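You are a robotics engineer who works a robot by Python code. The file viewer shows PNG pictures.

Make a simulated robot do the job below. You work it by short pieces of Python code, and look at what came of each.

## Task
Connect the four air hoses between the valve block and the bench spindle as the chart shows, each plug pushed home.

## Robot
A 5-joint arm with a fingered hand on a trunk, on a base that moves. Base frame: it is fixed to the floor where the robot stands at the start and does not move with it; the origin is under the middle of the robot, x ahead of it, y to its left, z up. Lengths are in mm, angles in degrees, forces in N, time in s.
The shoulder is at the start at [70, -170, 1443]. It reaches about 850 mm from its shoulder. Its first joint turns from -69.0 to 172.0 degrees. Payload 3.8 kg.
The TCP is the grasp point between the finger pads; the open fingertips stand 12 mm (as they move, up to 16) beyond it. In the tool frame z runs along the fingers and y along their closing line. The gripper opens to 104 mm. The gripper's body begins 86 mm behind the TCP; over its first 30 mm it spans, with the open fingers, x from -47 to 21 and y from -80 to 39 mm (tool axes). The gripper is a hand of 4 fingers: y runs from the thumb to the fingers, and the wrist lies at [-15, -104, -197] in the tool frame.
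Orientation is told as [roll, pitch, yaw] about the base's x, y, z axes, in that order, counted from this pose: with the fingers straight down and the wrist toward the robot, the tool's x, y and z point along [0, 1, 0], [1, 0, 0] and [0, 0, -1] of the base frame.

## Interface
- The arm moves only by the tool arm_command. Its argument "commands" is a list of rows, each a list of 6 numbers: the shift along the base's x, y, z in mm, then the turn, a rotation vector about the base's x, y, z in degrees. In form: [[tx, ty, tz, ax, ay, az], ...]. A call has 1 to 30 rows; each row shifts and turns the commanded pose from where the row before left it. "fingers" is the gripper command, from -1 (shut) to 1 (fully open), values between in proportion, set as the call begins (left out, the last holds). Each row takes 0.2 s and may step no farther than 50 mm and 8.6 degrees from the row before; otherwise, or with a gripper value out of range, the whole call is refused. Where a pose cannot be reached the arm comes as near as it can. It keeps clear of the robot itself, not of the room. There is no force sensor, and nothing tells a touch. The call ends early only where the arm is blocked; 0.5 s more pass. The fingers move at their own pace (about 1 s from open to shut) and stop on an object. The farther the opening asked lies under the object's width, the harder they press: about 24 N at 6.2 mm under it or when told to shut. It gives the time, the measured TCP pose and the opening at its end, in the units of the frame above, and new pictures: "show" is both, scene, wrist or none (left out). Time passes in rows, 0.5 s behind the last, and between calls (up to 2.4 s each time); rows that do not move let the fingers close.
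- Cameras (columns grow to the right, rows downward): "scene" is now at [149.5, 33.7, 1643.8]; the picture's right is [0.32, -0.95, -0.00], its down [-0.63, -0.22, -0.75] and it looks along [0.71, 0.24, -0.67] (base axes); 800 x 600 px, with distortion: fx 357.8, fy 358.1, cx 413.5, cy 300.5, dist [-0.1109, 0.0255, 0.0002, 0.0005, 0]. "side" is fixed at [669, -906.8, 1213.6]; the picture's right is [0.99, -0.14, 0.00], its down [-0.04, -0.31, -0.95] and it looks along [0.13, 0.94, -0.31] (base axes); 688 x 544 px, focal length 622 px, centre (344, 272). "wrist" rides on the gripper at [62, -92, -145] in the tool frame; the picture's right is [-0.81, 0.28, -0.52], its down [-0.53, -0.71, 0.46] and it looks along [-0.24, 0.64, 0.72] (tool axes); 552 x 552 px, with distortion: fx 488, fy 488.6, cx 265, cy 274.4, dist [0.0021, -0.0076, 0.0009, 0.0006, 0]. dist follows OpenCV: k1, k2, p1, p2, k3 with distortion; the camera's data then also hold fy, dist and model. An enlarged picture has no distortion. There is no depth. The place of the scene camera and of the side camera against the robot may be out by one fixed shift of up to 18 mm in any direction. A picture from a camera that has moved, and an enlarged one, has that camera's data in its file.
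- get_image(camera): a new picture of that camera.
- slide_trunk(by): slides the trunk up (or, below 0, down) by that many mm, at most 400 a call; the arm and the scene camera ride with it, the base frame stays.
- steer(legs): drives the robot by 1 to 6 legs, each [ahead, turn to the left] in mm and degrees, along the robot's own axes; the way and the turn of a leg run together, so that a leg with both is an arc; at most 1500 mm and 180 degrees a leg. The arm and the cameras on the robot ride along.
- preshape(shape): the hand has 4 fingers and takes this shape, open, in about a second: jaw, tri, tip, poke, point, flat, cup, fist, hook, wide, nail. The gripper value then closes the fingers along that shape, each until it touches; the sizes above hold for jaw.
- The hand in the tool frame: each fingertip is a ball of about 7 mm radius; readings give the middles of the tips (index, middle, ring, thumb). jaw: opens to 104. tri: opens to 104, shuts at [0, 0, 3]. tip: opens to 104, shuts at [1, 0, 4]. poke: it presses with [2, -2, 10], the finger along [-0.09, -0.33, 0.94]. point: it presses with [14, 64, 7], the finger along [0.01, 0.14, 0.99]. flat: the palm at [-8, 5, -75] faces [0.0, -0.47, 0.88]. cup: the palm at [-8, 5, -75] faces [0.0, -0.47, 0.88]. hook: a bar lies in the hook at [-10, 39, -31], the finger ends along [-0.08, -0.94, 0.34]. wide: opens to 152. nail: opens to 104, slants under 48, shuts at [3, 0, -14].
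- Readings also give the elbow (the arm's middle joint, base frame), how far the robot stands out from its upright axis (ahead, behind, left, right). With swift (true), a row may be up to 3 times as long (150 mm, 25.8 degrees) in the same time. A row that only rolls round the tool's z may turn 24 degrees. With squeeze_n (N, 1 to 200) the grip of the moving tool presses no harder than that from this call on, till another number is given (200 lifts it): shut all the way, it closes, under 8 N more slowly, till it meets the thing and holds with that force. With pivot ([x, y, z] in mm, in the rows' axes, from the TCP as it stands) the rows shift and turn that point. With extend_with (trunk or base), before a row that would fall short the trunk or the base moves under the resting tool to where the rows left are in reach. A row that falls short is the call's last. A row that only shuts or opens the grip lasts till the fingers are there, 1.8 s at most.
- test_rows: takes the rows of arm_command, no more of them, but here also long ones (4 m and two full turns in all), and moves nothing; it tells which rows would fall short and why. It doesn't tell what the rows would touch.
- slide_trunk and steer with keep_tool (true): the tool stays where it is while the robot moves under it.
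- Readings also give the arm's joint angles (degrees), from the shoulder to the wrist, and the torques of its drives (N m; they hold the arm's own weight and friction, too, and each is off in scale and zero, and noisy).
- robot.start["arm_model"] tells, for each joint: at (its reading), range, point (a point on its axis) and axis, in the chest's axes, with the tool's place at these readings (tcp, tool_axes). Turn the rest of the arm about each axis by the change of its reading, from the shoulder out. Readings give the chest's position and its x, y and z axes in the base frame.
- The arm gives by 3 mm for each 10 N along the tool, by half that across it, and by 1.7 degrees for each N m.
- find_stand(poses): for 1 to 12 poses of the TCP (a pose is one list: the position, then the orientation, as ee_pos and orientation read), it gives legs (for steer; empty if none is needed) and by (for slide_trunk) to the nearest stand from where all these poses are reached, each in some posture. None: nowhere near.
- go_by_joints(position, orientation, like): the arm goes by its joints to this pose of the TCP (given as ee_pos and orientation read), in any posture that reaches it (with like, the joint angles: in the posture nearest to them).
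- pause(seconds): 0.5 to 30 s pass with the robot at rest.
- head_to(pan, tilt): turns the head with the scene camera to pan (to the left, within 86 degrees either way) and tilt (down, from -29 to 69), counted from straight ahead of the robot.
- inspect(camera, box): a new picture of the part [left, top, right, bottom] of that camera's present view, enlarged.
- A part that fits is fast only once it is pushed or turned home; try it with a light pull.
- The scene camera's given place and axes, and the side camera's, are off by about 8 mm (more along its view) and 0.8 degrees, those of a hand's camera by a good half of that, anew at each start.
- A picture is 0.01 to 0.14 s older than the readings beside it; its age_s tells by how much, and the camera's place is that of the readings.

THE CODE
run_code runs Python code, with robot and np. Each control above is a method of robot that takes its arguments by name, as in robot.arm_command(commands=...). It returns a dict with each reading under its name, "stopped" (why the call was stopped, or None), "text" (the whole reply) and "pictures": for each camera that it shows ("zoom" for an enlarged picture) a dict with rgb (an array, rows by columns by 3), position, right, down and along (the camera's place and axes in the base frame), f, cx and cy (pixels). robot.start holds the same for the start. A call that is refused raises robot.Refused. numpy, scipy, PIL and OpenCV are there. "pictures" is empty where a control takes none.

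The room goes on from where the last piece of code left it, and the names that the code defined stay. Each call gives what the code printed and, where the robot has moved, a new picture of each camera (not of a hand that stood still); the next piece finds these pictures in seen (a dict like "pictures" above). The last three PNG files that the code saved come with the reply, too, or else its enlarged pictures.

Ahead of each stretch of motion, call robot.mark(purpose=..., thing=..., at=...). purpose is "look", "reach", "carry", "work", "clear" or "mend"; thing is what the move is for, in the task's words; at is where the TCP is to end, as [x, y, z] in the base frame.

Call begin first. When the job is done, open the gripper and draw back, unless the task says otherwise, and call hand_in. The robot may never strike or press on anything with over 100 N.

Request:
begin()

```text
The code runs in /workdir/runs/start0.
time_s: 0.0
ee_pos: [570.5, -434.3, 1153.7]
orientation: [0.0, 0.0, 0.1]
width: 103.7
shape: jaw
fingertips: [[6.3, 58.0, 3.0], [-10.8, 58.6, 4.1], [-28.3, 59.5, -0.7], [0.3, -58.5, 2.0]]
joint angles: [-53.0, 132.9, 0.0, 87.5, 0.0, 2.5, 132.9]
joint torques: [14.3, 6.89, -0.33, -2.62, 0.11, -0.46, 0.0]
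elbow: [271.6, -417.4, 1559.2]
trunk travel left (down, up): [-895.0, 45.0]
robot x, y, heading: [4.6, -2.3, 0.0]
stands out: [646.0, 272.0, 309.0, 507.0]
chest position: [1.2, -0.4, 1442.7]
chest axes: [[1.0, 0.0, -0.0001], [0.0, 1.0, 0.0003], [0.0001, -0.0003, 1.0]]
head pan, tilt: [18.9, 41.7]
at 0 s; pictures: scene, wrist, side
```

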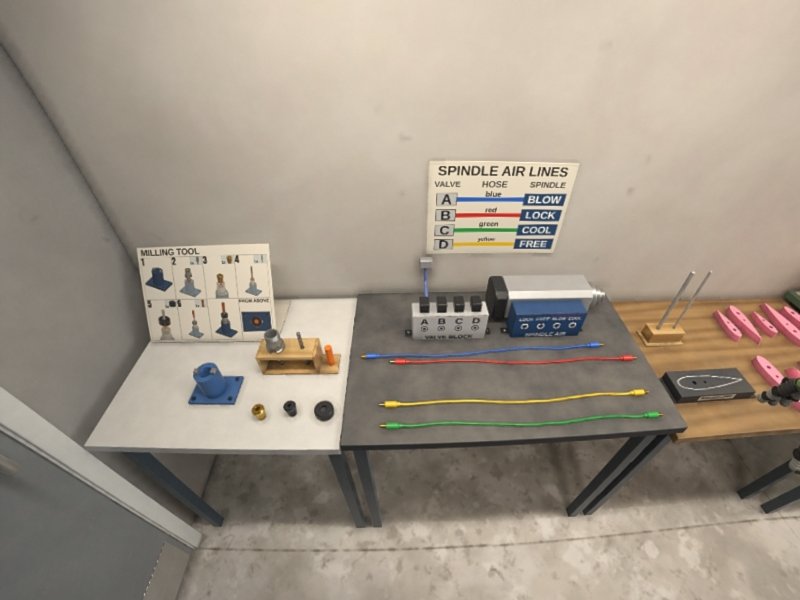

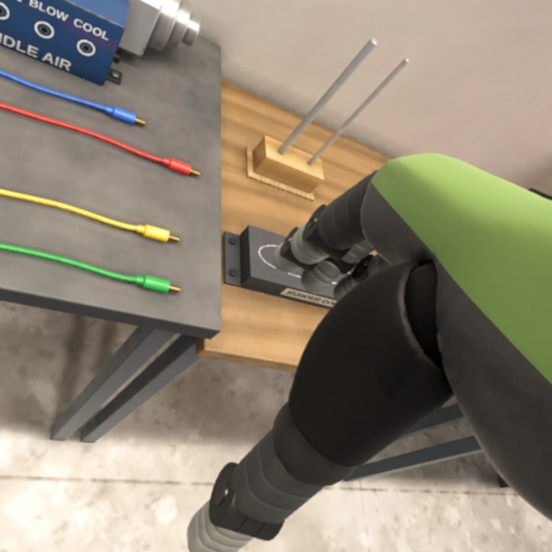

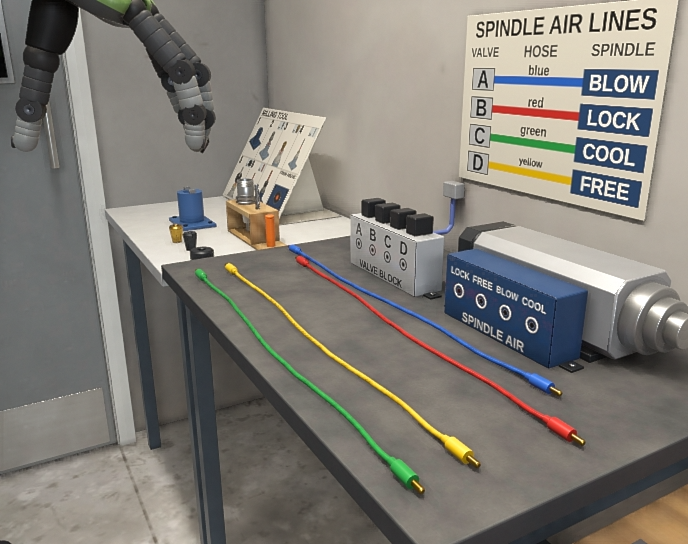

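```python
import json
for k,v in robot.start.items():
    if k!='pictures': print(k, ':', v)
for c,p in robot.start['pictures'].items():
    print(c, {k:(v if k!='rgb' else v.shape) for k,v in p.items()})
r=robot.inspect(camera='scene', box=[395,270,615,350])
print(r['text'])
r=robot.inspect(camera='side', box=[340,190,460,310])
r=robot.inspect(camera='side', box=[435,245,595,375])
```

```text
stopped : None
text : time_s: 0.0
ee_pos: [570.5, -434.3, 1153.7]
orientation: [0.0, 0.0, 0.1]
width: 103.7
shape: jaw
fingertips: [[6.3, 58.0, 3.0], [-10.8, 58.6, 4.1], [-28.3, 59.5, -0.7], [0.3, -58.5, 2.0]]
joint angles: [-53.0, 132.9, 0.0, 87.5, 0.0, 2.5, 132.9]
joint torques: [14.3, 6.89, -0.33, -2.62, 0.11, -0.46, 0.0]
elbow: [271.6, -417.4, 1559.2]
trunk travel left (down, up): [-895.0, 45.0]
robot x, y, heading: [4.6, -2.3, 0.0]
stands out: [646.0, 272.0, 309.0, 507.0]
chest position: [1.2, -0.4, 1442.7]
chest axes: [[1.0, 0.0, -0.0001], [0.0, 1.0, 0.0003], [0.0001, -0.0003, 1.0]]
head pan, tilt: [18.9, 41.7]
time_s : 0.0
ee_pos : [570.5, -434.3, 1153.7]
orientation : [0.0, 0.0, 0.1]
width : 103.7
shape : jaw
fingertips : [[6.3, 58.0, 3.0], [-10.8, 58.6, 4.1], [-28.3, 59.5, -0.7], [0.3, -58.5, 2.0]]
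joint angles : [-53.0, 132.9, 0.0, 87.5, 0.0, 2.5, 132.9]
joint torques : [14.3, 6.89, -0.33, -2.62, 0.11, -0.46, 0.0]
elbow : [271.6, -417.4, 1559.2]
trunk travel left (down, up) : [-895.0, 45.0]
robot x, y, heading : [4.6, -2.3, 0.0]
stands out : [646.0, 272.0, 309.0, 507.0]
chest position : [1.2, -0.4, 1442.7]
chest axes : [[1.0, 0.0, -0.0001], [0.0, 1.0, 0.0003], [0.0001, -0.0003, 1.0]]
head pan, tilt : [18.9, 41.7]
arm_model : {'at': [-53.0, 132.92, 0.0, 87.5, 0.0, 2.5, 132.92], 'range': [[-66.0, 170.0], [-23.0, 147.0], [0.0, 0.0], [2.0, 144.0], [0.0, 0.0], [-115.0, 115.0], [-172.0, 172.0]], 'point': [[69.9, -100.0, 0.1], [69.9, -169.2, 0.1], [125.3, -243.8, 41.9], [272.4, -417.8, 115.7], [344.4, -442.4, 58.1], [464.9, -448.6, -92.3], [498.0, -448.6, -136.2]], 'axis': [[0.0, -1.0, 0.0003], [-0.6019, 0.0002, 0.7986], [0.0, 0.0, 0.0], [0.5848, 0.6811, 0.4406], [0.0, 0.0, 0.0], [0.5848, 0.6811, 0.4406], [0.6018, -0.0001, -0.7986]], 'slides': [False, False, False, False, False, False, False], 'tcp': [569.3, -433.6, -289.5], 'tool_axes': [[-0.0001, 1.0, -0.0002], [1.0, 0.0001, 0.0], [0.0, -0.0002, -1.0]]}
scene {'position': array([ 149.5,   33.7, 1643.8]), 'right': array([ 3.241e-01, -9.460e-01, -3.000e-04]), 'down': array([-0.6294, -0.2154, -0.7466]), 'along': array([ 0.7063,  0.2421, -0.6652]), 'f': 357.8, 'cx': 413.5, 'cy': 300.5, 'fy': 358.1, 'dist': array([-0.1109,  0.0255,  0.0002,  0.0005,  0.    ]), 'model': 'radial', 'age_s': 0.11, 'rgb': (600, 800, 3)}
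wrist {'position': array([ 477.8, -371.5, 1297.9]), 'right': array([ 0.276 , -0.8099,  0.5175]), 'down': array([-0.7129, -0.5336, -0.4549]), 'along': array([ 0.6447, -0.2434, -0.7246]), 'f': 488.0, 'cx': 265.0, 'cy': 274.4, 'fy': 488.6, 'dist': array([ 0.0021, -0.0076,  0.0009,  0.0006,  0.    ]), 'model': 'radial', 'age_s': 0.115, 'rgb': (552, 552, 3)}
side {'position': array([ 669. , -906.8, 1213.6]), 'right': array([ 0.9907, -0.1361,  0.    ]), 'down': array([-0.0424, -0.3089, -0.9501]), 'along': array([ 0.1294,  0.9413, -0.3118]), 'f': 622.5, 'cx': 344.0, 'cy': 272.0, 'age_s': 0.115, 'rgb': (544, 688, 3)}
3.52 times; it has an f, cx and cy of its own
at 0 s; pictures: 002_zoom.png, 003_zoom.png, 004_zoom.png
```

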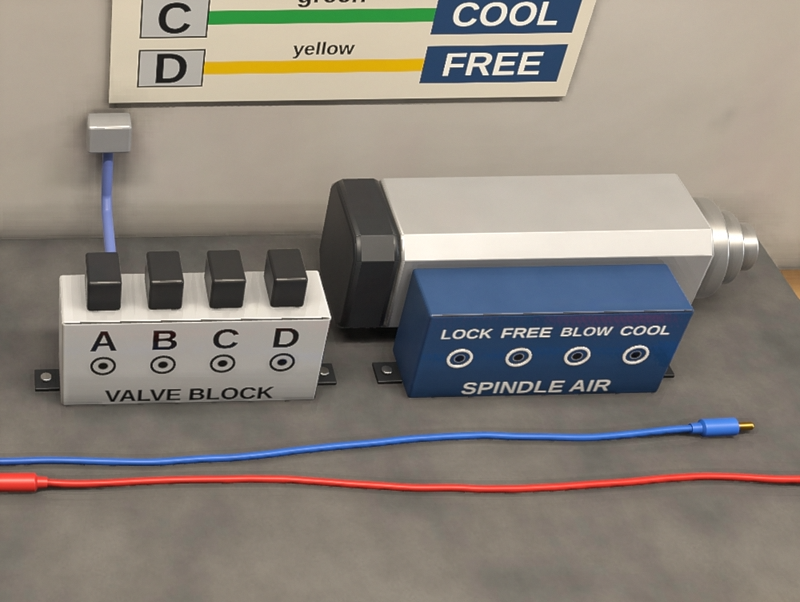

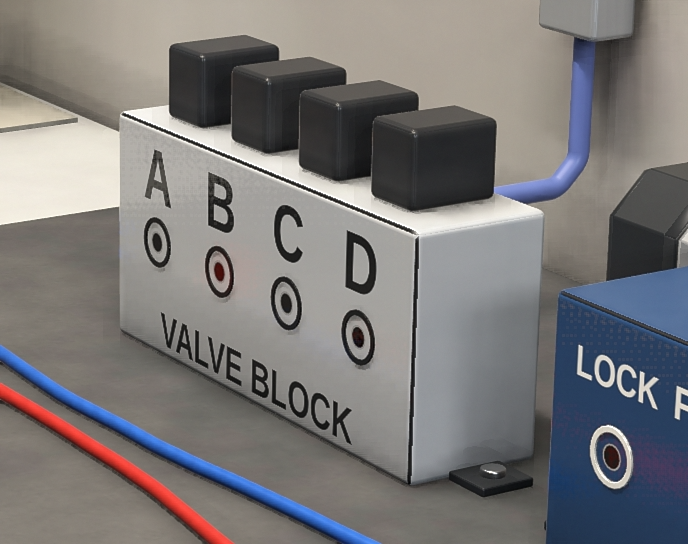

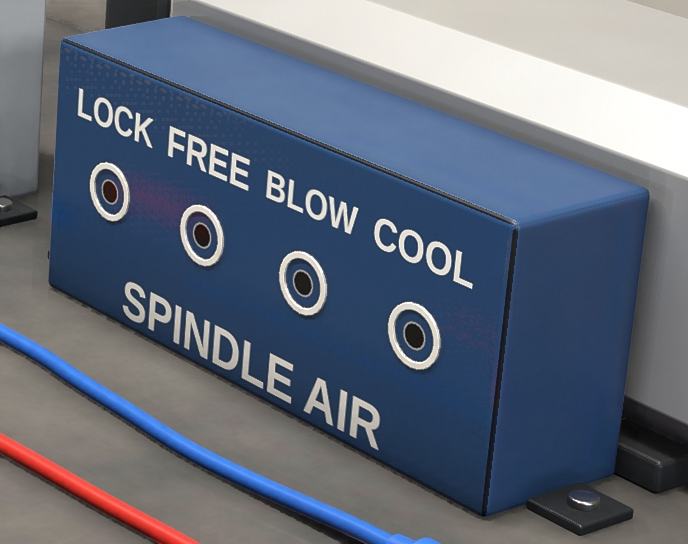

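```python
import cv2
from PIL import Image
Z={}
def zoom(name,cam,box):
    r=robot.inspect(camera=cam, box=box)
    p=r['pictures']['zoom']; Z[name]=p
    return p
def save(name,p,scale=1):
    im=Image.fromarray(p['rgb'] if isinstance(p,dict) else p)
    if scale!=1: im=im.resize((int(im.width*scale),int(im.height*scale)),Image.LANCZOS)
    im.save(name+'.png')
def ray(p,u,v):
    fx=p['f']; fy=p.get('fy',fx)
    if 'dist' in p and p['dist'] is not None:
        K=np.array([[fx,0,p['cx']],[0,fy,p['cy']],[0,0,1.]])
        xy=cv2.undistortPointsIter(np.array([[[u,v]]],float),K,np.array(p['dist'],float),None,None,(cv2.TERM_CRITERIA_COUNT|cv2.TERM_CRITERIA_EPS,100,1e-9))[0,0]
    else: xy=((u-p['cx'])/fx,(v-p['cy'])/fy)
    d=xy[0]*np.array(p['right'])+xy[1]*np.array(p['down'])+np.array(p['along'])
    return np.array(p['position'],float), d/np.linalg.norm(d)
def proj(p,X):
    X=np.atleast_2d(np.array(X,float))-p['position']
    c=np.stack([X@p['right'],X@p['down'],X@p['along']],1)
    fx=p['f']; fy=p.get('fy',fx)
    K=np.array([[fx,0,p['cx']],[0,fy,p['cy']],[0,0,1.]])
    d=np.array(p['dist'],float) if 'dist' in p else np.zeros(5)
    return cv2.projectPoints(c,np.zeros(3),np.zeros(3),K,d)[0][:,0,:]
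def tri(rays):
    A=np.zeros((3,3));b=np.zeros(3)
    for o,d in rays:
        M=np.eye(3)-np.outer(d,d);A+=M;b+=M@o
    X=np.linalg.solve(A,b)
    return X,[float(np.linalg.norm(np.cross(X-o,d))) for o,d in rays]
def hitz(p,u,v,z):
    o,d=ray(p,u,v); return o+d*(z-o[2])/d[2]
np.set_printoptions(precision=1,suppress=True)
p=zoom('sc_v','scene',[390,280,520,377]); print({k:v for k,v in p.items() if k!='rgb'},p['rgb'].shape)
zoom('sc_s','scene',[485,275,618,375]);
zoom('sc_l','scene',[345,340,478,440]);
```

```text
{'position': array([ 149.5,   33.7, 1643.8]), 'right': array([ 0.3, -0.9, -0. ]), 'down': array([-0.6, -0.2, -0.7]), 'along': array([ 0.7,  0.2, -0.7]), 'f': 2173.5, 'cx': 143.4, 'cy': 128.1, 'age_s': 0.11} (602, 800, 3)
at 0 s; pictures: 005_zoom.png, 006_zoom.png, 007_zoom.png
```

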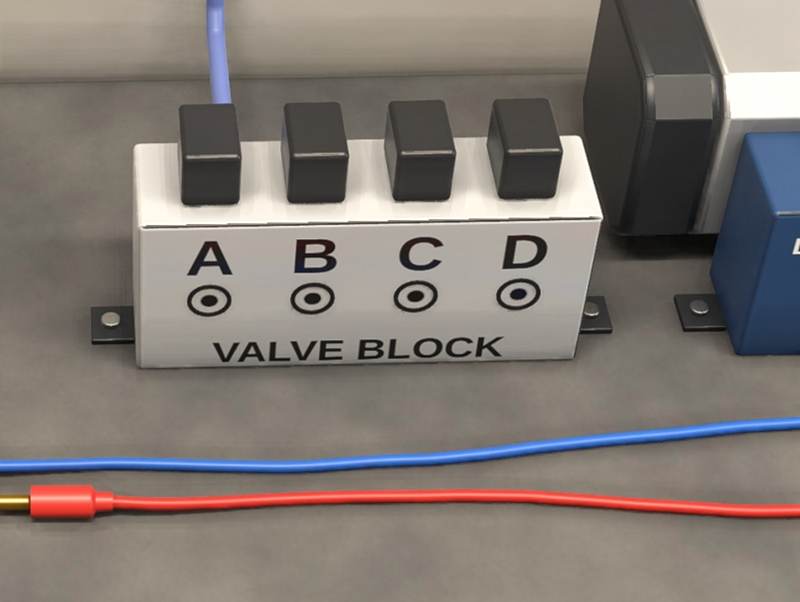

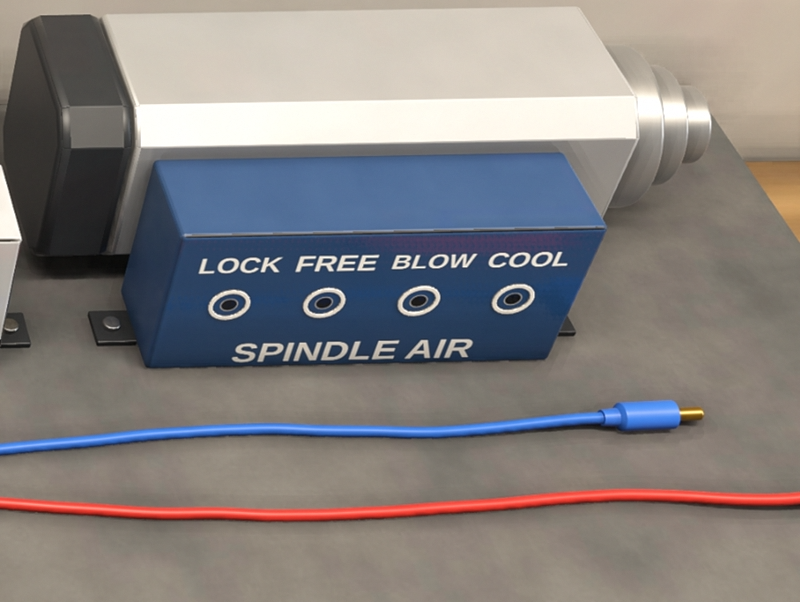

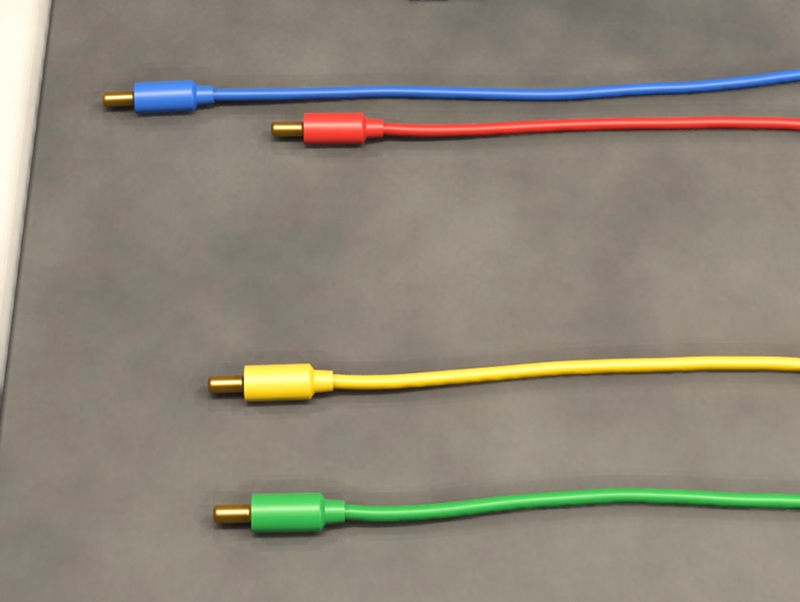

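```python
zoom('sc_r','scene',[555,330,688,430]);
zoom('sd_l','side',[185,215,315,318]);
zoom('sd_r','side',[375,350,600,528]);
```

```text
at 0 s; pictures: 008_zoom.png, 009_zoom.png, 010_zoom.png
```

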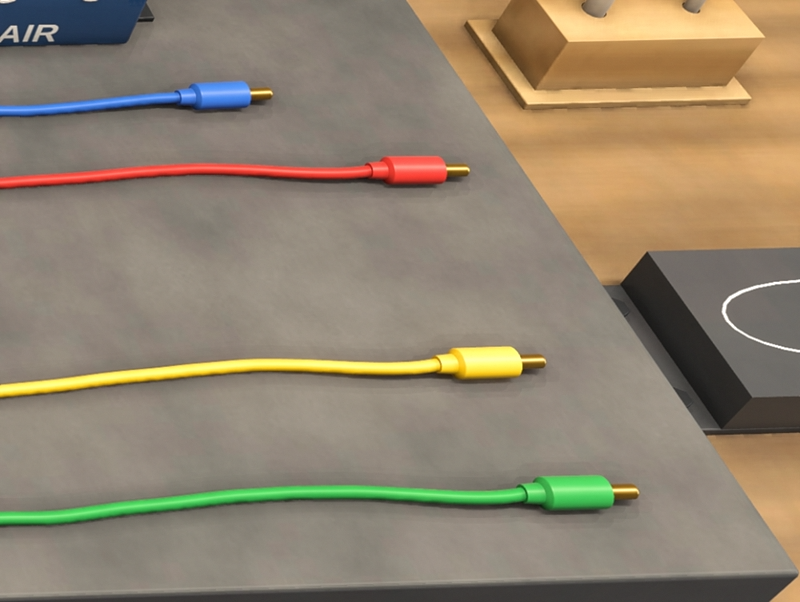

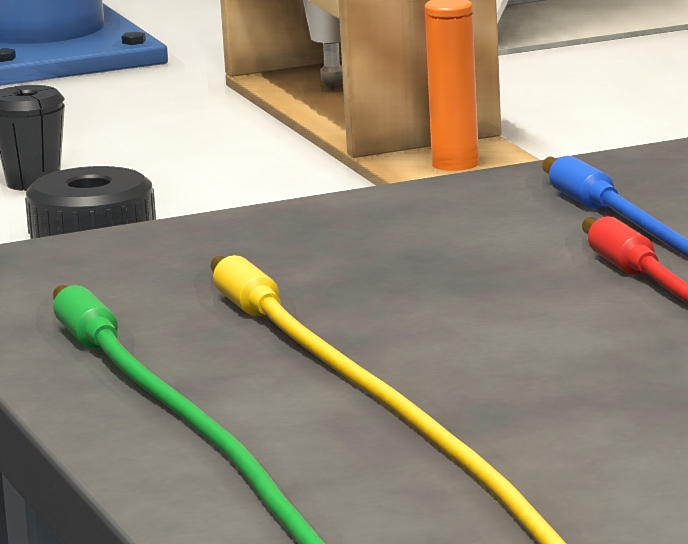

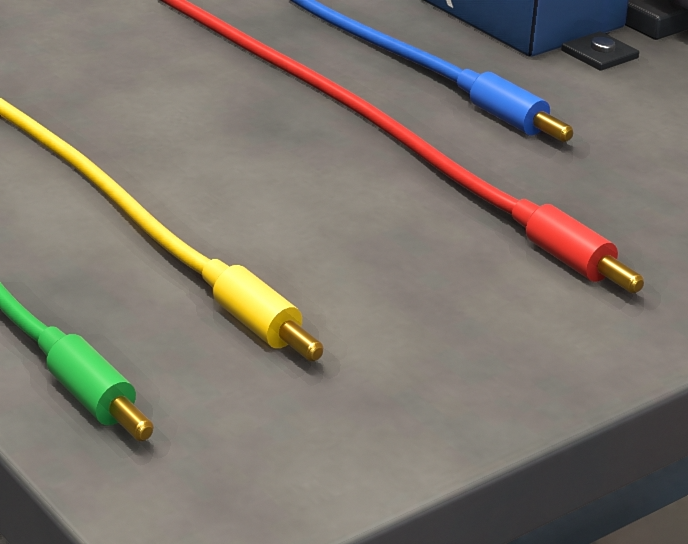

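```python
zoom('sd_v','side',[340,190,460,310]);zoom('sd_s','side',[435,245,595,375])
zoom('wr_r','wrist',[70,90,290,310])
pv={'A':((209,300),(157,242)),'B':((312.5,298),(219,272)),'C':((415.5,296),(286,304)),'D':((518.5,294),(358,338))}
ps={'LOCK':((229,304),(110,191)),'FREE':((324,302.5),(202,235)),'BLOW':((418.5,301),(302.5,283)),'COOL':((513,299),(414,335))}
P0={}
for k,(a,b) in pv.items():
    X,e=tri([ray(Z['sc_v'],*a),ray(Z['sd_v'],*b)]);print(k,X,np.array(e));P0[k]=X
for k,(a,b) in ps.items():
    X,e=tri([ray(Z['sc_s'],*a),ray(Z['sd_s'],*b)]);print(k,X,np.array(e));P0[k]=X
tips={'blue':((272,94),(567,133)),'red':((470,171),(637,284)),'yellow':((546,361),(316,352)),'green':((639,492),(145,431))}
for k,(a,b) in tips.items():
    X,e=tri([ray(Z['sc_r'],*a),ray(Z['sd_r'],*b)]);print(k,X,np.array(e))
tips={'blue':((103,100),(548,163)),'red':((271,129),(589,224)),'yellow':((208,385),(217,263)),'green':((213,514),(60,292))}
for k,(a,b) in tips.items():
    X,e=tri([ray(Z['sc_l'],*a),ray(Z['sd_l'],*b)]);print(k,X,np.array(e))
```

```text
A [852.1 240.2 887.2] [4.8 4.8]
B [870.4 193.5 886.5] [4.9 4.9]
C [888.8 146.8 885.7] [5.1 5.1]
D [907.2  99.9 885.2] [5.4 5.4]
LOCK [962.3 -40.7 884.3] [5.9 5.9]
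FREE [980.4 -87.8 883.7] [6.1 6.1]
BLOW [ 998.5 -134.8  883.1] [6.3 6.3]
COOL [1016.8 -181.9  882.9] [6.6 6.6]
blue [1009.7 -288.5  839.6] [6.9 6.9]
red [ 986.4 -387.4  838.5] [7. 7.]
yellow [ 866.8 -406.5  837.2] [6.3 6.3]
green [ 802.4 -436.   836.3] [6.2 6.2]
blue [723.6 389.7 846.1] [4.1 4.1]
red [734.8 306.  844.6] [4.2 4.2]
yellow [595.4 279.9 844. ] [3.2 3.2]
green [540.6 254.4 843.6] [2.9 2.9]
at 0 s; pictures: 011_zoom.png, 012_zoom.png, 013_zoom.png
```

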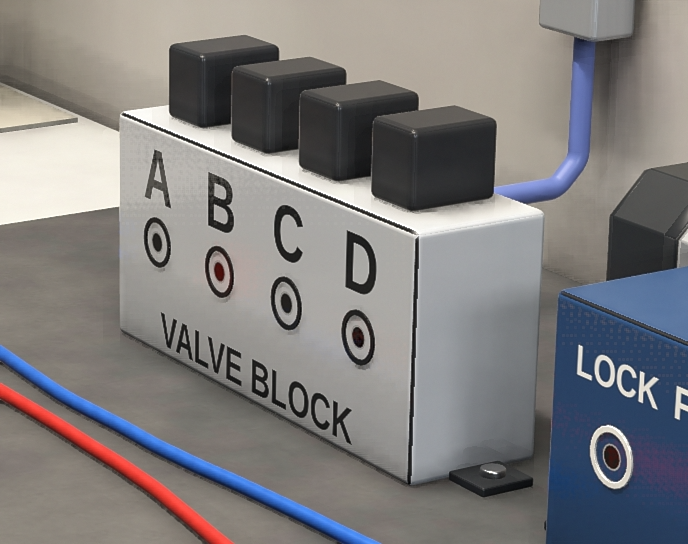

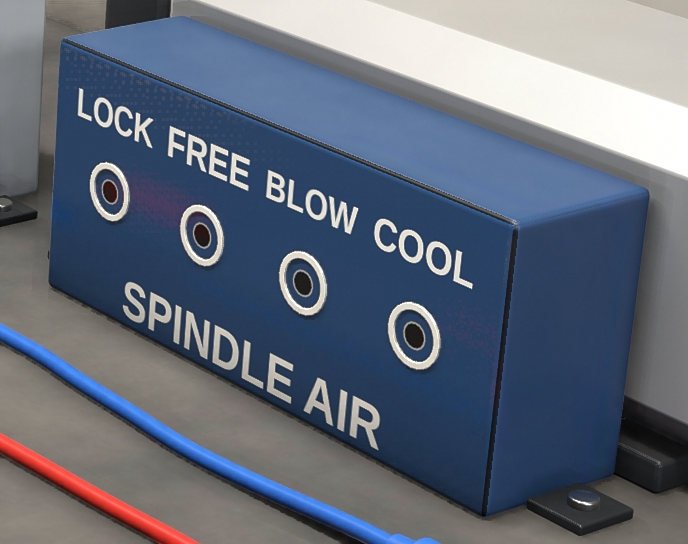

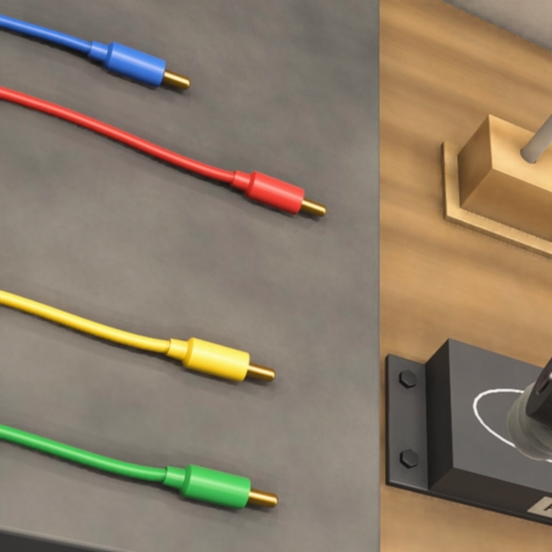

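```python
from scipy.spatial.transform import Rotation as Rot
from scipy.optimize import least_squares
AM=robot.start['arm_model']
AT=np.array(AM['at']);PT=np.array(AM['point']);AX=np.array(AM['axis']);RNG=np.array(AM['range'])
T0=np.array(AM['tcp']);R0=np.array(AM['tool_axes']).T
print(np.round(R0,3))
RD=np.array([[0,1,0],[1,0,0],[0,0,-1.]]).T
def R_from_rpy(o): return Rot.from_euler('xyz',o,degrees=True).as_matrix()@RD
def rpy_from_R(R): return Rot.from_matrix(R@RD.T).as_euler('xyz',degrees=True)
JI=[0,1,3,5,6]
def rodr(a,t):
    a=a/np.linalg.norm(a);K=np.array([[0,-a[2],a[1]],[a[2],0,-a[0]],[-a[1],a[0],0]]);t=np.radians(t)
    return np.eye(3)+np.sin(t)*K+(1-np.cos(t))*K@K
def fk(q,full=False):
    R=np.eye(3);t=np.zeros(3);pts=[];axs=[]
    for k,j in enumerate(JI):
        pts.append(R@PT[j]+t);axs.append(R@AX[j])
        Rj=rodr(AX[j],q[k]-AT[j]);tj=PT[j]-Rj@PT[j]
        t=R@tj+t;R=R@Rj
    if full: return R@T0+t,R@R0,np.array(pts),np.array(axs)
    return R@T0+t,R@R0
p,R,pts,axs=fk([0,0,0,0,0],True)
np.set_printoptions(precision=2,suppress=True)
print(p,'\n',R,'\n',pts,'\n',axs)
for rows in ([[100,0,0,0,0,0]],[[0,100,0,0,0,0]],[[0,0,-100,0,0,0]],[[0,0,0,0,0,-30]],[[0,0,0,0,0,30]],[[200,300,-250,0,0,20]]):
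    r=robot.test_rows(commands=rows);print(rows,r['text'])
print(r.keys())
```

```text
[[-0.  1.  0.]
 [ 1.  0. -0.]
 [-0.  0. -1.]]
[  34.71 -154.42 -843.31] 
 [[-0.   0.8 -0.6]
 [ 1.  -0.  -0. ]
 [-0.  -0.6 -0.8]] 
 [[  69.9  -100.      0.1 ]
 [  69.92 -169.2     0.11]
 [  99.56 -169.33 -339.44]
 [  69.98 -169.36 -622.98]
 [  69.99 -169.39 -677.96]] 
 [[ 0. -1.  0.]
 [-1. -0. -0.]
 [ 0. -1.  0.]
 [ 0. -1.  0.]
 [ 0. -0. -1.]]
[[100, 0, 0, 0, 0, 0]] would fall short: row 1 (row 1: the arm can't take that pose from this posture; short by 96.0 mm and 0.0 degrees; the last pose is in reach with the trunk moved by -150.0 mm; with extend_with the robot looks for a place from which the rows are in reach)
fingertips at the last pose, as now bent (base frame): [[727.0, -428.0, 1150.0], [728.0, -445.0, 1149.0], [728.0, -462.0, 1153.0], [610.0, -434.0, 1151.0]]
[[0, 100, 0, 0, 0, 0]] every row is in reach
fingertips at the last pose, as now bent (base frame): [[627.0, -328.0, 1150.0], [628.0, -345.0, 1149.0], [628.0, -362.0, 1153.0], [510.0, -334.0, 1151.0]]
[[0, 0, -100, 0, 0, 0]] would fall short: row 1 (row 1: the arm can't take that pose from this posture; short by 97.0 mm and 0.0 degrees; the last pose is in reach with the trunk moved by -100.0 mm; with extend_with the robot looks for a place from which the rows are in reach)
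fingertips at the last pose, as now bent (base frame): [[627.0, -428.0, 1050.0], [628.0, -445.0, 1049.0], [628.0, -462.0, 1053.0], [510.0, -434.0, 1051.0]]
[[0, 0, 0, 0, 0, -30]] would fall short: row 1 (row 1: the arm can't take that pose from this posture; short by 1.0 mm and 29.0 degrees; no clear posture reaches the last pose from here; it does with the tool turned by [-15.0, -26.0, 0.0] degrees about the base axes; with extend_with the robot looks for a place from which the rows are in reach)
fingertips at the last pose, as now bent (base frame): [[623.0, -458.0, 1150.0], [615.0, -473.0, 1149.0], [607.0, -488.0, 1153.0], [518.0, -404.0, 1151.0]]
[[0, 0, 0, 0, 0, 30]] would fall short: row 1 (row 1: the arm can't take that pose from this posture; short by 1.0 mm and 29.0 degrees; no clear posture reaches the last pose from here; it does with the tool turned by [-14.0, 4.0, 0.0] degrees about the base axes; with extend_with the robot looks for a place from which the rows are in reach)
fingertips at the last pose, as now bent (base frame): [[617.0, -400.0, 1150.0], [626.0, -414.0, 1149.0], [634.0, -429.0, 1153.0], [518.0, -463.0, 1151.0]]
[[200, 300, -250, 0, 0, 20]] would fall short: row 1 (row 1: the arm can't take that pose from this posture; short by 436.0 mm and 20.0 degrees; no clear posture reaches the last pose from here; with extend_with the robot looks for a place from which the rows are in reach)
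fingertips at the last pose, as now bent (base frame): [[822.0, -108.0, 900.0], [829.0, -124.0, 899.0], [834.0, -140.0, 903.0], [714.0, -154.0, 901.0]]
dict_keys(['stopped', 'text', 'would fall short', 'fingertips at the last pose, as now bent (base frame)', 'pictures'])
at 0 s; pictures: scene, wrist, side
```

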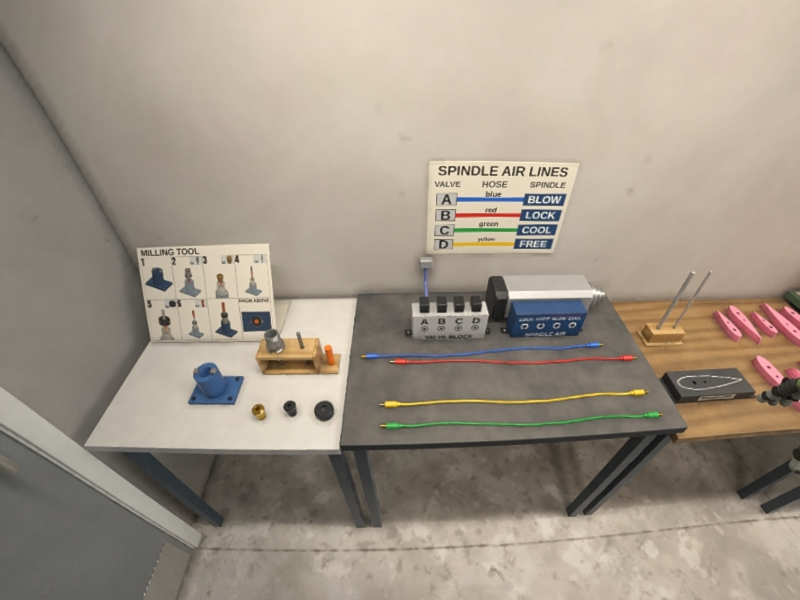

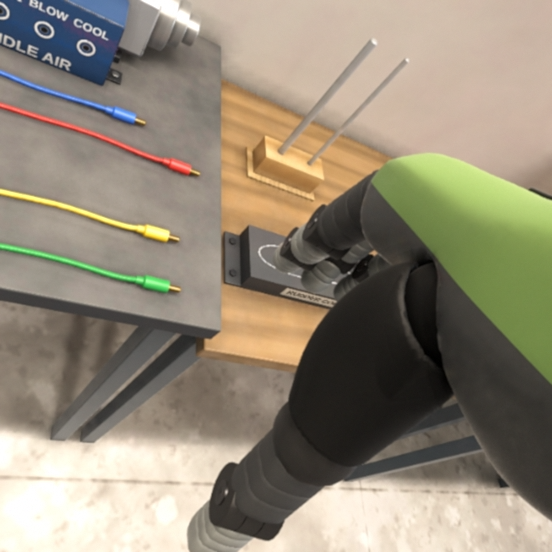

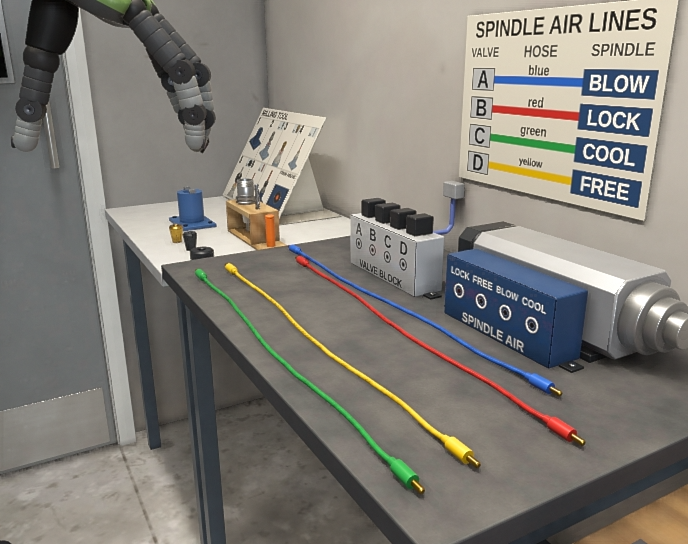

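```python
zoom('sd_bl','side',[0,430,140,544])
sc=robot.start['pictures']['scene'];sd=robot.start['pictures']['side']
th=np.degrees(np.arctan2((P0['COOL']-P0['A'])[0],-(P0['COOL']-P0['A'])[1]));print('bench yaw',th)
def Rz(a): return Rot.from_euler('z',a,degrees=True).as_matrix()
B=Rz(th)
for k,X in P0.items(): print(k,B.T@X)
# table corners & co
for n,a,b in [('FL',(340.5,446),(162,266)),]:
    print(n,B.T@tri([ray(sc,*a),ray(sd,*b)])[0])
for n,a in [('FL',(340.5,446)),('FR',(687,428)),('BL',(358,294)),('white FL',(85,446)),('white BL',(170,300)),('wood FL',(676,438))]:
    print(n,B.T@hitz(sc,*a,826))
for n,a in [('legFL',(376,527)),('legFR',(572,516)),('legFR2',(589,515)),('legW',(360,527)),('legW2',(218,526)),('door',(194,548)),('wall',(145,598)),('wall2',(216,455))]:
    print(n,B.T@hitz(sc,*a,0))
for n,a,b in [('V top FL',(139,226),(121,114)),('V top FR',(602,218),(416,235)),('V bot FR',(576,358),(410,483)),('V top BR',(583,136),(543,209)),('sol D top FR',(563,148),(412,131))]:
    print(n,B.T@tri([ray(Z['sc_v'],*a),ray(Z['sd_v'],*b)])[0])
for n,a,b in [('S top FL',(183,237),(62,41)),('S top FR',(607,229),(517,224)),('S bot FR',(547,358),(485,515)),('S top BR',(567,153),(649,191))]:
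    print(n,B.T@tri([ray(Z['sc_s'],*a),ray(Z['sd_s'],*b)])[0])
# plug size: green left
p=Z['sc_l']
for n,a in [('tip',(213,514)),('face',(251,513)),('back',(322,512)),('cone',(328,512)),('relief',(346,511))]:
    print(n,B.T@hitz(p,*a,843))
d=np.dot(hitz(p,285,512,843)-p['position'],p['along']);print('mm/px',d/p['f'])
Image.fromarray(p['rgb'][470:550,200:380]).resize((1080,480),Image.LANCZOS).save('a.png')
```

```text
bench yaw 21.315699683471895
A [881.12 -85.92 887.21]
B [ 881.2  -136.14  886.47]
C [ 881.4  -186.35  885.73]
D [ 881.41 -236.72  885.22]
LOCK [ 881.64 -387.74  884.28]
FREE [ 881.45 -438.22  883.68]
BLOW [ 881.21 -488.59  883.13]
COOL [ 881.12 -539.11  882.87]
FL [552.62 134.41 832.86]
FL [552.57 135.66 826.  ]
FR [ 543.31 -747.91  826.  ]
BL [1111.23  132.33  826.  ]
white FL [550.94 794.12 826.  ]
white BL [1108.94  821.61  826.  ]
wood FL [ 519.56 -701.59  826.  ]
legFL [591.96 114.93   0.  ]
legFR [ 584.91 -718.09    0.  ]
legFR2 [ 582.07 -793.93    0.  ]
legW [593.71 181.46   0.  ]
legW2 [599.07 786.82   0.  ]
door [513.72 861.87   0.  ]
wall [344.   990.57  -0.  ]
wall2 [916.08 900.24   0.  ]
V top FL [882.82 -52.24 936.3 ]
V top FR [ 882.22 -270.95  934.17]
V bot FR [ 882.69 -271.51  836.86]
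V top BR [ 938.49 -272.83  936.55]
sol D top FR [ 894.14 -250.27  968.  ]
S top FL [ 882.84 -354.35  932.87]
S top FR [ 882.3  -573.81  931.49]
S bot FR [ 883.01 -573.42  833.98]
S top BR [ 938.28 -575.39  933.02]
tip [593.15  40.7  843.  ]
face [592.94  25.1  843.  ]
back [592.15  -4.07 843.  ]
cone [592.04  -6.53 843.  ]
relief [592.17 -13.94 843.  ]
mm/px 0.4112988735539997
at 0 s; pictures: a.png
```

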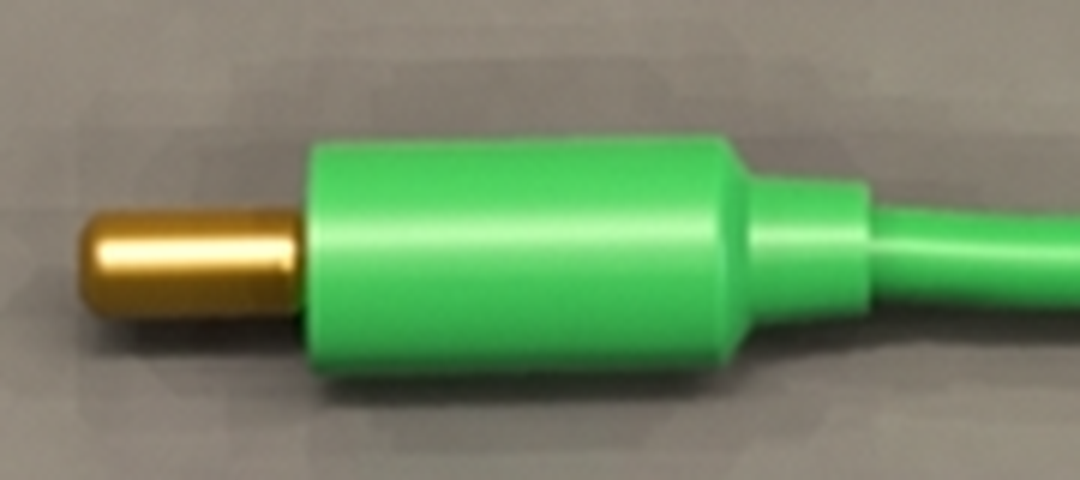

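```python
S=np.array([69.92,-169.25,0.1])
p00,R00,pts0,axs0=fk([0,0,0,0,0],True)
W0=np.array([pts0[3][0],-169.3,pts0[3][2]])
w_t=R00.T@(W0-p00); h_t=R00.T@np.array([0,0,-1.]); n_t=R00.T@np.array([0,1.,0])
print(w_t,h_t,n_t)
E0=np.array([29.64,-339.54]);F0=np.array([-29.58,-283.54])
L1=np.linalg.norm(E0);L2=np.linalg.norm(F0)
a1=np.degrees(np.arctan2(E0[0],-E0[1]));a2=np.degrees(np.arctan2(F0[0],-F0[1]))
def wrap(a): return (a+180)%360-180
def ik(p,R,branch):
    """p (...,3), R (...,3,3) in chest frame; returns q (...,5), out-of-plane angle"""
    W=p+R@w_t-S; h=R@h_t; nt=R@n_t
    d2=(W**2).sum(-1)
    c=(d2-L1**2-L2**2)/(2*L1*L2)
    with np.errstate(invalid='ignore'):
        j4=np.degrees(np.arccos(c))+a1-a2
        t=np.radians(j4)
        a=E0[0]+F0[0]*np.cos(t)-F0[1]*np.sin(t); b=-(E0[1]+F0[0]*np.sin(t)+F0[1]*np.cos(t))
        j2=np.arcsin(-W[...,1]/b)
    if branch: j2=np.pi-j2
    zz=b*np.cos(j2)
    j1=np.arctan2(W[...,0],-W[...,2])-np.arctan2(a,zz)
    j1=(j1+np.radians(120))%(2*np.pi)-np.radians(120)
    s1,c1,s2,c2=np.sin(j1),np.cos(j1),np.sin(j2),np.cos(j2)
    ex=np.stack([c1,0*c1,s1],-1)
    ed=np.stack([s1*c2,-s2,-c1*c2],-1)
    en=np.stack([s1*s2,c2,-c1*s2],-1)
    res=np.degrees(np.arcsin(np.clip((en*h).sum(-1),-1,1)))
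    ang=np.arctan2((h*ex).sum(-1),(h*ed).sum(-1))
    j6=wrap(np.degrees(ang)-j4)
    hp=ex*np.sin(ang)[...,None]+ed*np.cos(ang)[...,None]
    j7=np.degrees(np.arctan2((np.cross(en,nt)*hp).sum(-1),(en*nt).sum(-1)))
    return np.stack([np.degrees(j1),np.degrees(j2),j4,j6,j7],-1),res
for q in ([-53,132.9,87.5,2.5,132.9],[30,20,60,-40,50],[60,-10,30,-70,-100]):
    p,R=fk(q);print(q,ik(p,R,q[1]>90))
LO=RNG[JI,0];HI=RNG[JI,1]
def toolR(yaw,phi=0,rho=0,sgn=1):
    """plug axis horizontal at heading yaw (deg); pin along sgn*x tilted by phi toward z; roll rho about the pin"""
    Rb=np.array([[sgn,0,0],[0,-sgn,0],[0,0,-1.]])
    return Rz(yaw)@Rot.from_euler('x',rho,degrees=True).as_matrix()@Rot.from_euler('y',-phi,degrees=True).as_matrix()@Rb
print(toolR(0,20,10))
for pose in ([[*(B@[860,-86,890])]+list(rpy_from_R(toolR(th)))],[[*(B@[596,10,848])]+list(rpy_from_R(toolR(th+90)))],[[*(B@[590,-666,848])]+list(rpy_from_R(toolR(th-90)))],[[*(B@[836,-600,848])]+list(rpy_from_R(toolR(th-90)))]):
    print(np.array(pose),robot.find_stand(poses=[[float(x) for x in pose[0]]])['text'])
```

```text
[ -14.95 -104.39 -197.21] [0.  0.6 0.8] [ 1. -0. -0.]
[-53, 132.9, 87.5, 2.5, 132.9] (array([-52.97, 132.9 ,  87.52,   2.52, 132.89]), np.float64(0.02366059072836769))
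[30, 20, 60, -40, 50] (array([ 30.01,  20.  ,  60.  , -39.99,  49.99]), np.float64(0.009152176024246332))
[60, -10, 30, -70, -100] (array([  59.97,  -10.  ,   30.06,  -70.03, -100.01]), np.float64(-0.03773358691228891))
[[ 0.94  0.    0.34]
 [-0.06 -0.98  0.16]
 [ 0.34 -0.17 -0.93]]
[[832.43 232.5  890.     0.     0.   -68.68]] legs: [[0.0, 45.0], [212.1, 0.0], [0.0, 15.0]]
by: -100.0
[[551.59 225.97 848.     0.     0.    21.32]] legs: [[0.0, 56.3], [270.4, 0.0], [0.0, -41.3]]
by: 0.0
[[ 791.73 -405.97  848.      0.      0.   -158.68]] legs: None
by: None
[[ 996.91 -255.06  848.      0.      0.   -158.68]] legs: None
by: None
at 0 s; pictures: scene, wrist, side
```

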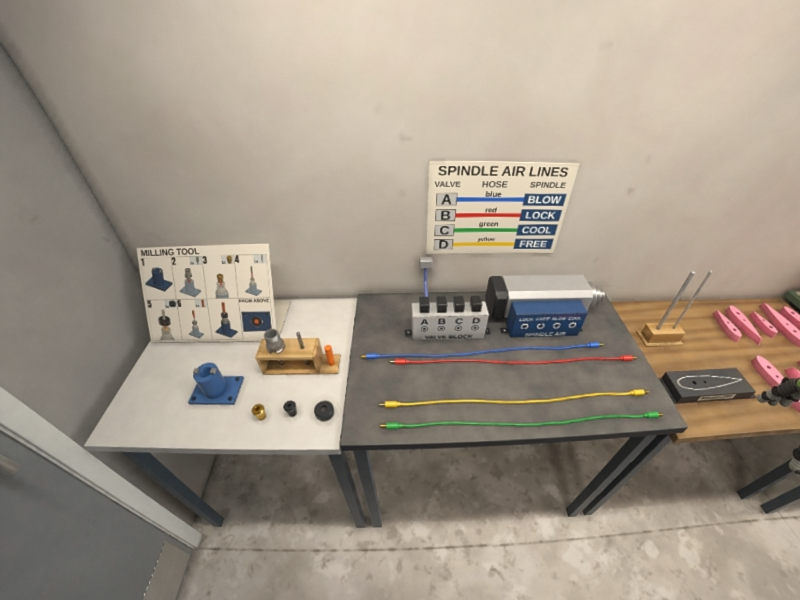

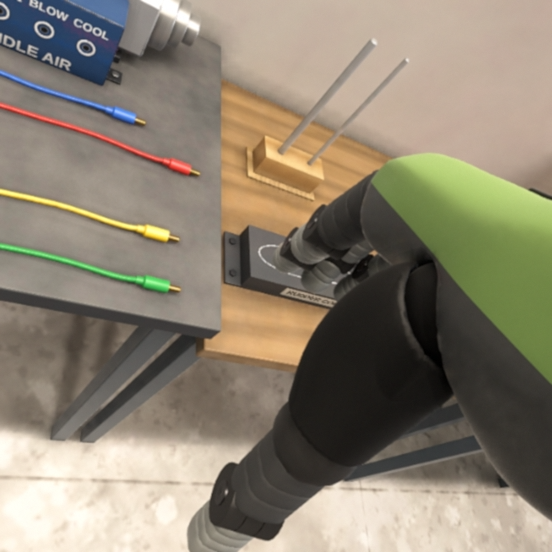

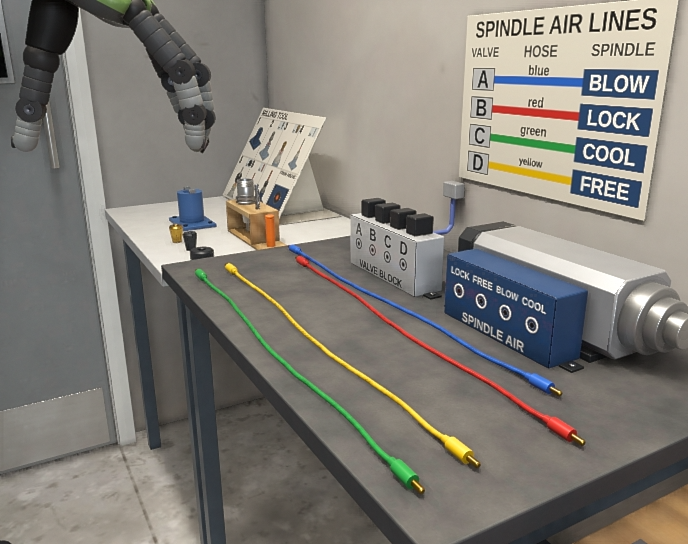

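View /workdir/runs/start0

```text
19M	/workdir/runs/start0
184K	/workdir/runs/start0/a.png
4.0K	/workdir/runs/start0/now.json
12M	/workdir/runs/start0/pics
4.0K	/workdir/runs/start0/pics/000_scene.json
552K	/workdir/runs/start0/pics/000_scene.png
4.0K	/workdir/runs/start0/pics/000_side.json
516K	/workdir/runs/start0/pics/000_side.png
4.0K	/workdir/runs/start0/pics/000_wrist.json
376K	/workdir/runs/start0/pics/000_wrist.png
4.0K	/workdir/runs/start0/pics/001_scene.json
552K	/workdir/runs/start0/pics/001_scene.png
4.0K	/workdir/runs/start0/pics/001_side.json
516K	/workdir/runs/start0/pics/001_side.png
4.0K	/workdir/runs/start0/pics/001_wrist.json
372K	/workdir/runs/start0/pics/001_wrist.png
4.0K	/workdir/runs/start0/pics/002_zoom.json
540K	/workdir/runs/start0/pics/002_zoom.png
4.0K	/workdir/runs/start0/pics/003_zoom.json
464K	/workdir/runs/start0/pics/003_zoom.png
4.0K	/workdir/runs/start0/pics/004_zoom.json
480K	/workdir/runs/start0/pics/004_zoom.png
4.0K	/workdir/runs/start0/pics/005_zoom.json
516K	/workdir/runs/start0/pics/005_zoom.png
4.0K	/workdir/runs/start0/pics/006_zoom.json
524K	/workdir/runs/start0/pics/006_zoom.png
4.0K	/workdir/runs/start0/pics/007_zoom.json
484K	/workdir/runs/start0/pics/007_zoom.png
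4.0K	/workdir/runs/start0/pics/008_zoom.json
520K	/workdir/runs/start0/pics/008_zoom.png
4.0K	/workdir/runs/start0/pics/009_zoom.json
452K	/workdir/runs/start0/pics/009_zoom.png
4.0K	/workdir/runs/start0/pics/010_zoom.json
448K	/workdir/runs/start0/pics/010_zoom.png
4.0K	/workdir/runs/start0/pics/011_zoom.json
464K	/workdir/runs/start0/pics/011_zoom.png
4.0K	/workdir/runs/start0/pics/012_zoom.json
480K	/workdir/runs/start0/pics/012_zoom.png
4.0K	/workdir/runs/start0/pics/013_zoom.json
356K	/workdir/runs/start0/pics/013_zoom.png
4.0K	/workdir/runs/start0/pics/020_scene.json
552K	/workdir/runs/start0/pics/020_scene.png
4.0K	/workdir/runs/start0/pics/020_side.json
516K	/workdir/runs/start0/pics/020_side.png
4.0K	/workdir/runs/start0/pics/020_wrist.json
380K	/workdir/runs/start0/pics/020_wrist.png
4.0K	/workdir/runs/start0/pics/021_zoom.json
372K	/workdir/runs/start0/pics/021_zoom.png
4.0K	/workdir/runs/start0/pics/026_scene.json
552K	/workdir/runs/start0/pics/026_scene.png
4.0K	/workdir/runs/start0/pics/026_side.json
516K	/workdir/runs/start0/pics/026_side.png
4.0K	/workdir/runs/start0/pics/026_wrist.json
372K	/workdir/runs/start0/pics/026_wrist.png
0	/workdir/runs/start0/printed.txt
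```

```python
import time
ZT=835
LP={'blue':(815.5,68),'red':(795.5,-15),'yellow':(656,11),'green':(595,8)}
RP={'blue':(836,-603),'red':(778,-686),'yellow':(660,-661),'green':(589,-665)}
PORTV={'A':-86,'B':-136,'C':-186,'D':-236,'LOCK':-388,'FREE':-438,'BLOW':-488.5,'COOL':-539}
ZS=np.arange(950,1481,10.)
def feas(p,R,bases,marg=3):
    """for bases (N,3): is there a trunk height with zero residual; returns per branch bool (N,), zs"""
    out=[]
    c,s=np.cos(np.radians(bases[:,2])),np.sin(np.radians(bases[:,2]))
    Rb=np.zeros((len(bases),3,3));Rb[:,0,0]=c;Rb[:,0,1]=s;Rb[:,1,0]=-s;Rb[:,1,1]=c;Rb[:,2,2]=1
    d=np.array(p)[None,:]-np.c_[bases[:,:2],np.zeros(len(bases))]
    pl=np.einsum('nij,nj->ni',Rb,d); Rl=Rb@R
    P=pl[:,None,:]-np.stack([0*ZS,0*ZS,ZS],1)[None]
    RR=np.broadcast_to(Rl[:,None],(len(bases),len(ZS),3,3))
    for br in (0,1):
        q,res=ik(P,RR,br)
        with np.errstate(invalid='ignore'):
            ok=((q>LO+marg)&(q<HI-marg)).all(-1)&(q[...,2]>18)
            x=ok[:,1:]&ok[:,:-1]&(res[:,1:]*res[:,:-1]<=0)
        z=np.where(x.any(1),ZS[x.shape[1]-1-np.argmax(x[:,::-1],1)],np.nan)
        out.append(z)
    return out
import matplotlib
matplotlib.use('Agg')
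import matplotlib.pyplot as plt
VV=np.arange(-1100,601,20.);PS=np.arange(-120,121,4.)
def fmap(targets,bu,fn):
    fig,ax=plt.subplots(len(targets),2,figsize=(14,3.2*len(targets)))
    G=np.array([[bu,v,ps] for ps in PS for v in VV])
    for i,(n,p,R) in enumerate(targets):
        o=feas(p,R,G)
        for br in (0,1):
            im=ax[i,br].imshow(o[br].reshape(len(PS),len(VV)),origin='lower',extent=[VV[0],VV[-1],PS[0],PS[-1]],aspect='auto',vmin=950,vmax=1480,cmap='turbo')
            ax[i,br].set_title(f'{n} br{br} bu{bu}');ax[i,br].grid()
    plt.colorbar(im);plt.tight_layout();plt.savefig(fn,dpi=75);plt.close()
t=time.time()
fmap([('pickL blue',[815,68,848],toolR(90)),('pickL green',[595,8,848],toolR(90)),('ins B',[862,-136,890],toolR(0)),('pickR blue +x',[836,-603,848],toolR(-90)),('pickR green +x',[589,-665,848],toolR(-90))],260,'m1.png')
print(time.time()-t)
save('b',Z['sd_bl'])
```

```text
Traceback (most recent call last):
  File "code8", line 25, in <module>
    import matplotlib
ModuleNotFoundError: No module named 'matplotlib'
at 0 s; pictures: none, as the robot has not moved
```

```python
VV=np.arange(-1200,701,20.);PS=np.arange(-120,121,4.)
def panel(M,title):
    a=np.clip((np.nan_to_num(M,nan=950)-950)/530*255,0,255).astype(np.uint8)
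    im=cv2.applyColorMap(a,cv2.COLORMAP_TURBO);im[np.isnan(M)]=255
    im=cv2.resize(im[::-1],None,fx=6,fy=4,interpolation=cv2.INTER_NEAREST)
    for v in range(-1200,701,200):
        x=int((v-VV[0])/20*6+3);cv2.line(im,(x,0),(x,im.shape[0]),(180,180,180),1);cv2.putText(im,str(v),(x+1,im.shape[0]-3),0,0.35,(0,0,0))
    for ps in range(-120,121,30):
        y=int((PS[-1]-ps)/4*4+2);cv2.line(im,(0,y),(im.shape[1],y),(180,180,180),1);cv2.putText(im,str(ps),(1,y-1),0,0.35,(0,0,0))
    cv2.putText(im,title,(60,16),0,0.5,(0,0,0));cv2.rectangle(im,(0,0),(im.shape[1]-1,im.shape[0]-1),(0,0,0))
    return im
def fmap(targets,bu,fn):
    G=np.array([[bu,v,ps] for ps in PS for v in VV]);rows=[]
    for i,(n,p,R) in enumerate(targets):
        o=feas(p,R,G)
        rows.append(np.hstack([panel(o[br].reshape(len(PS),len(VV)),f'{n} br{br} bu{bu}') for br in (0,1)]))
    cv2.imwrite(fn,np.vstack(rows))
t=time.time()
fmap([('pickL blue',[815,68,848],toolR(90)),('pickL green',[595,8,848],toolR(90)),('ins B',[862,-136,890],toolR(0)),('pickR blue +x',[836,-603,848],toolR(-90)),('pickR green +x',[589,-665,848],toolR(-90))],260,'m1.png')
fmap([('ins B phi20',[862,-136,890],toolR(0,20)),('ins B phi20 rho-20',[862,-136,890],toolR(0,20,-20)),('ins B phi20 rho20',[862,-136,890],toolR(0,20,20)),('pickR blue +x 20',[836,-603,848],toolR(-90,20)),('ins FREE -x phi30',[862,-438,890],toolR(0,30,0,-1))],260,'m2.png')
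print(time.time()-t)
save('b',Z['sd_bl'])
```

```text
8.12999153137207
at 0 s; pictures: m1.png, m2.png, b.png
```

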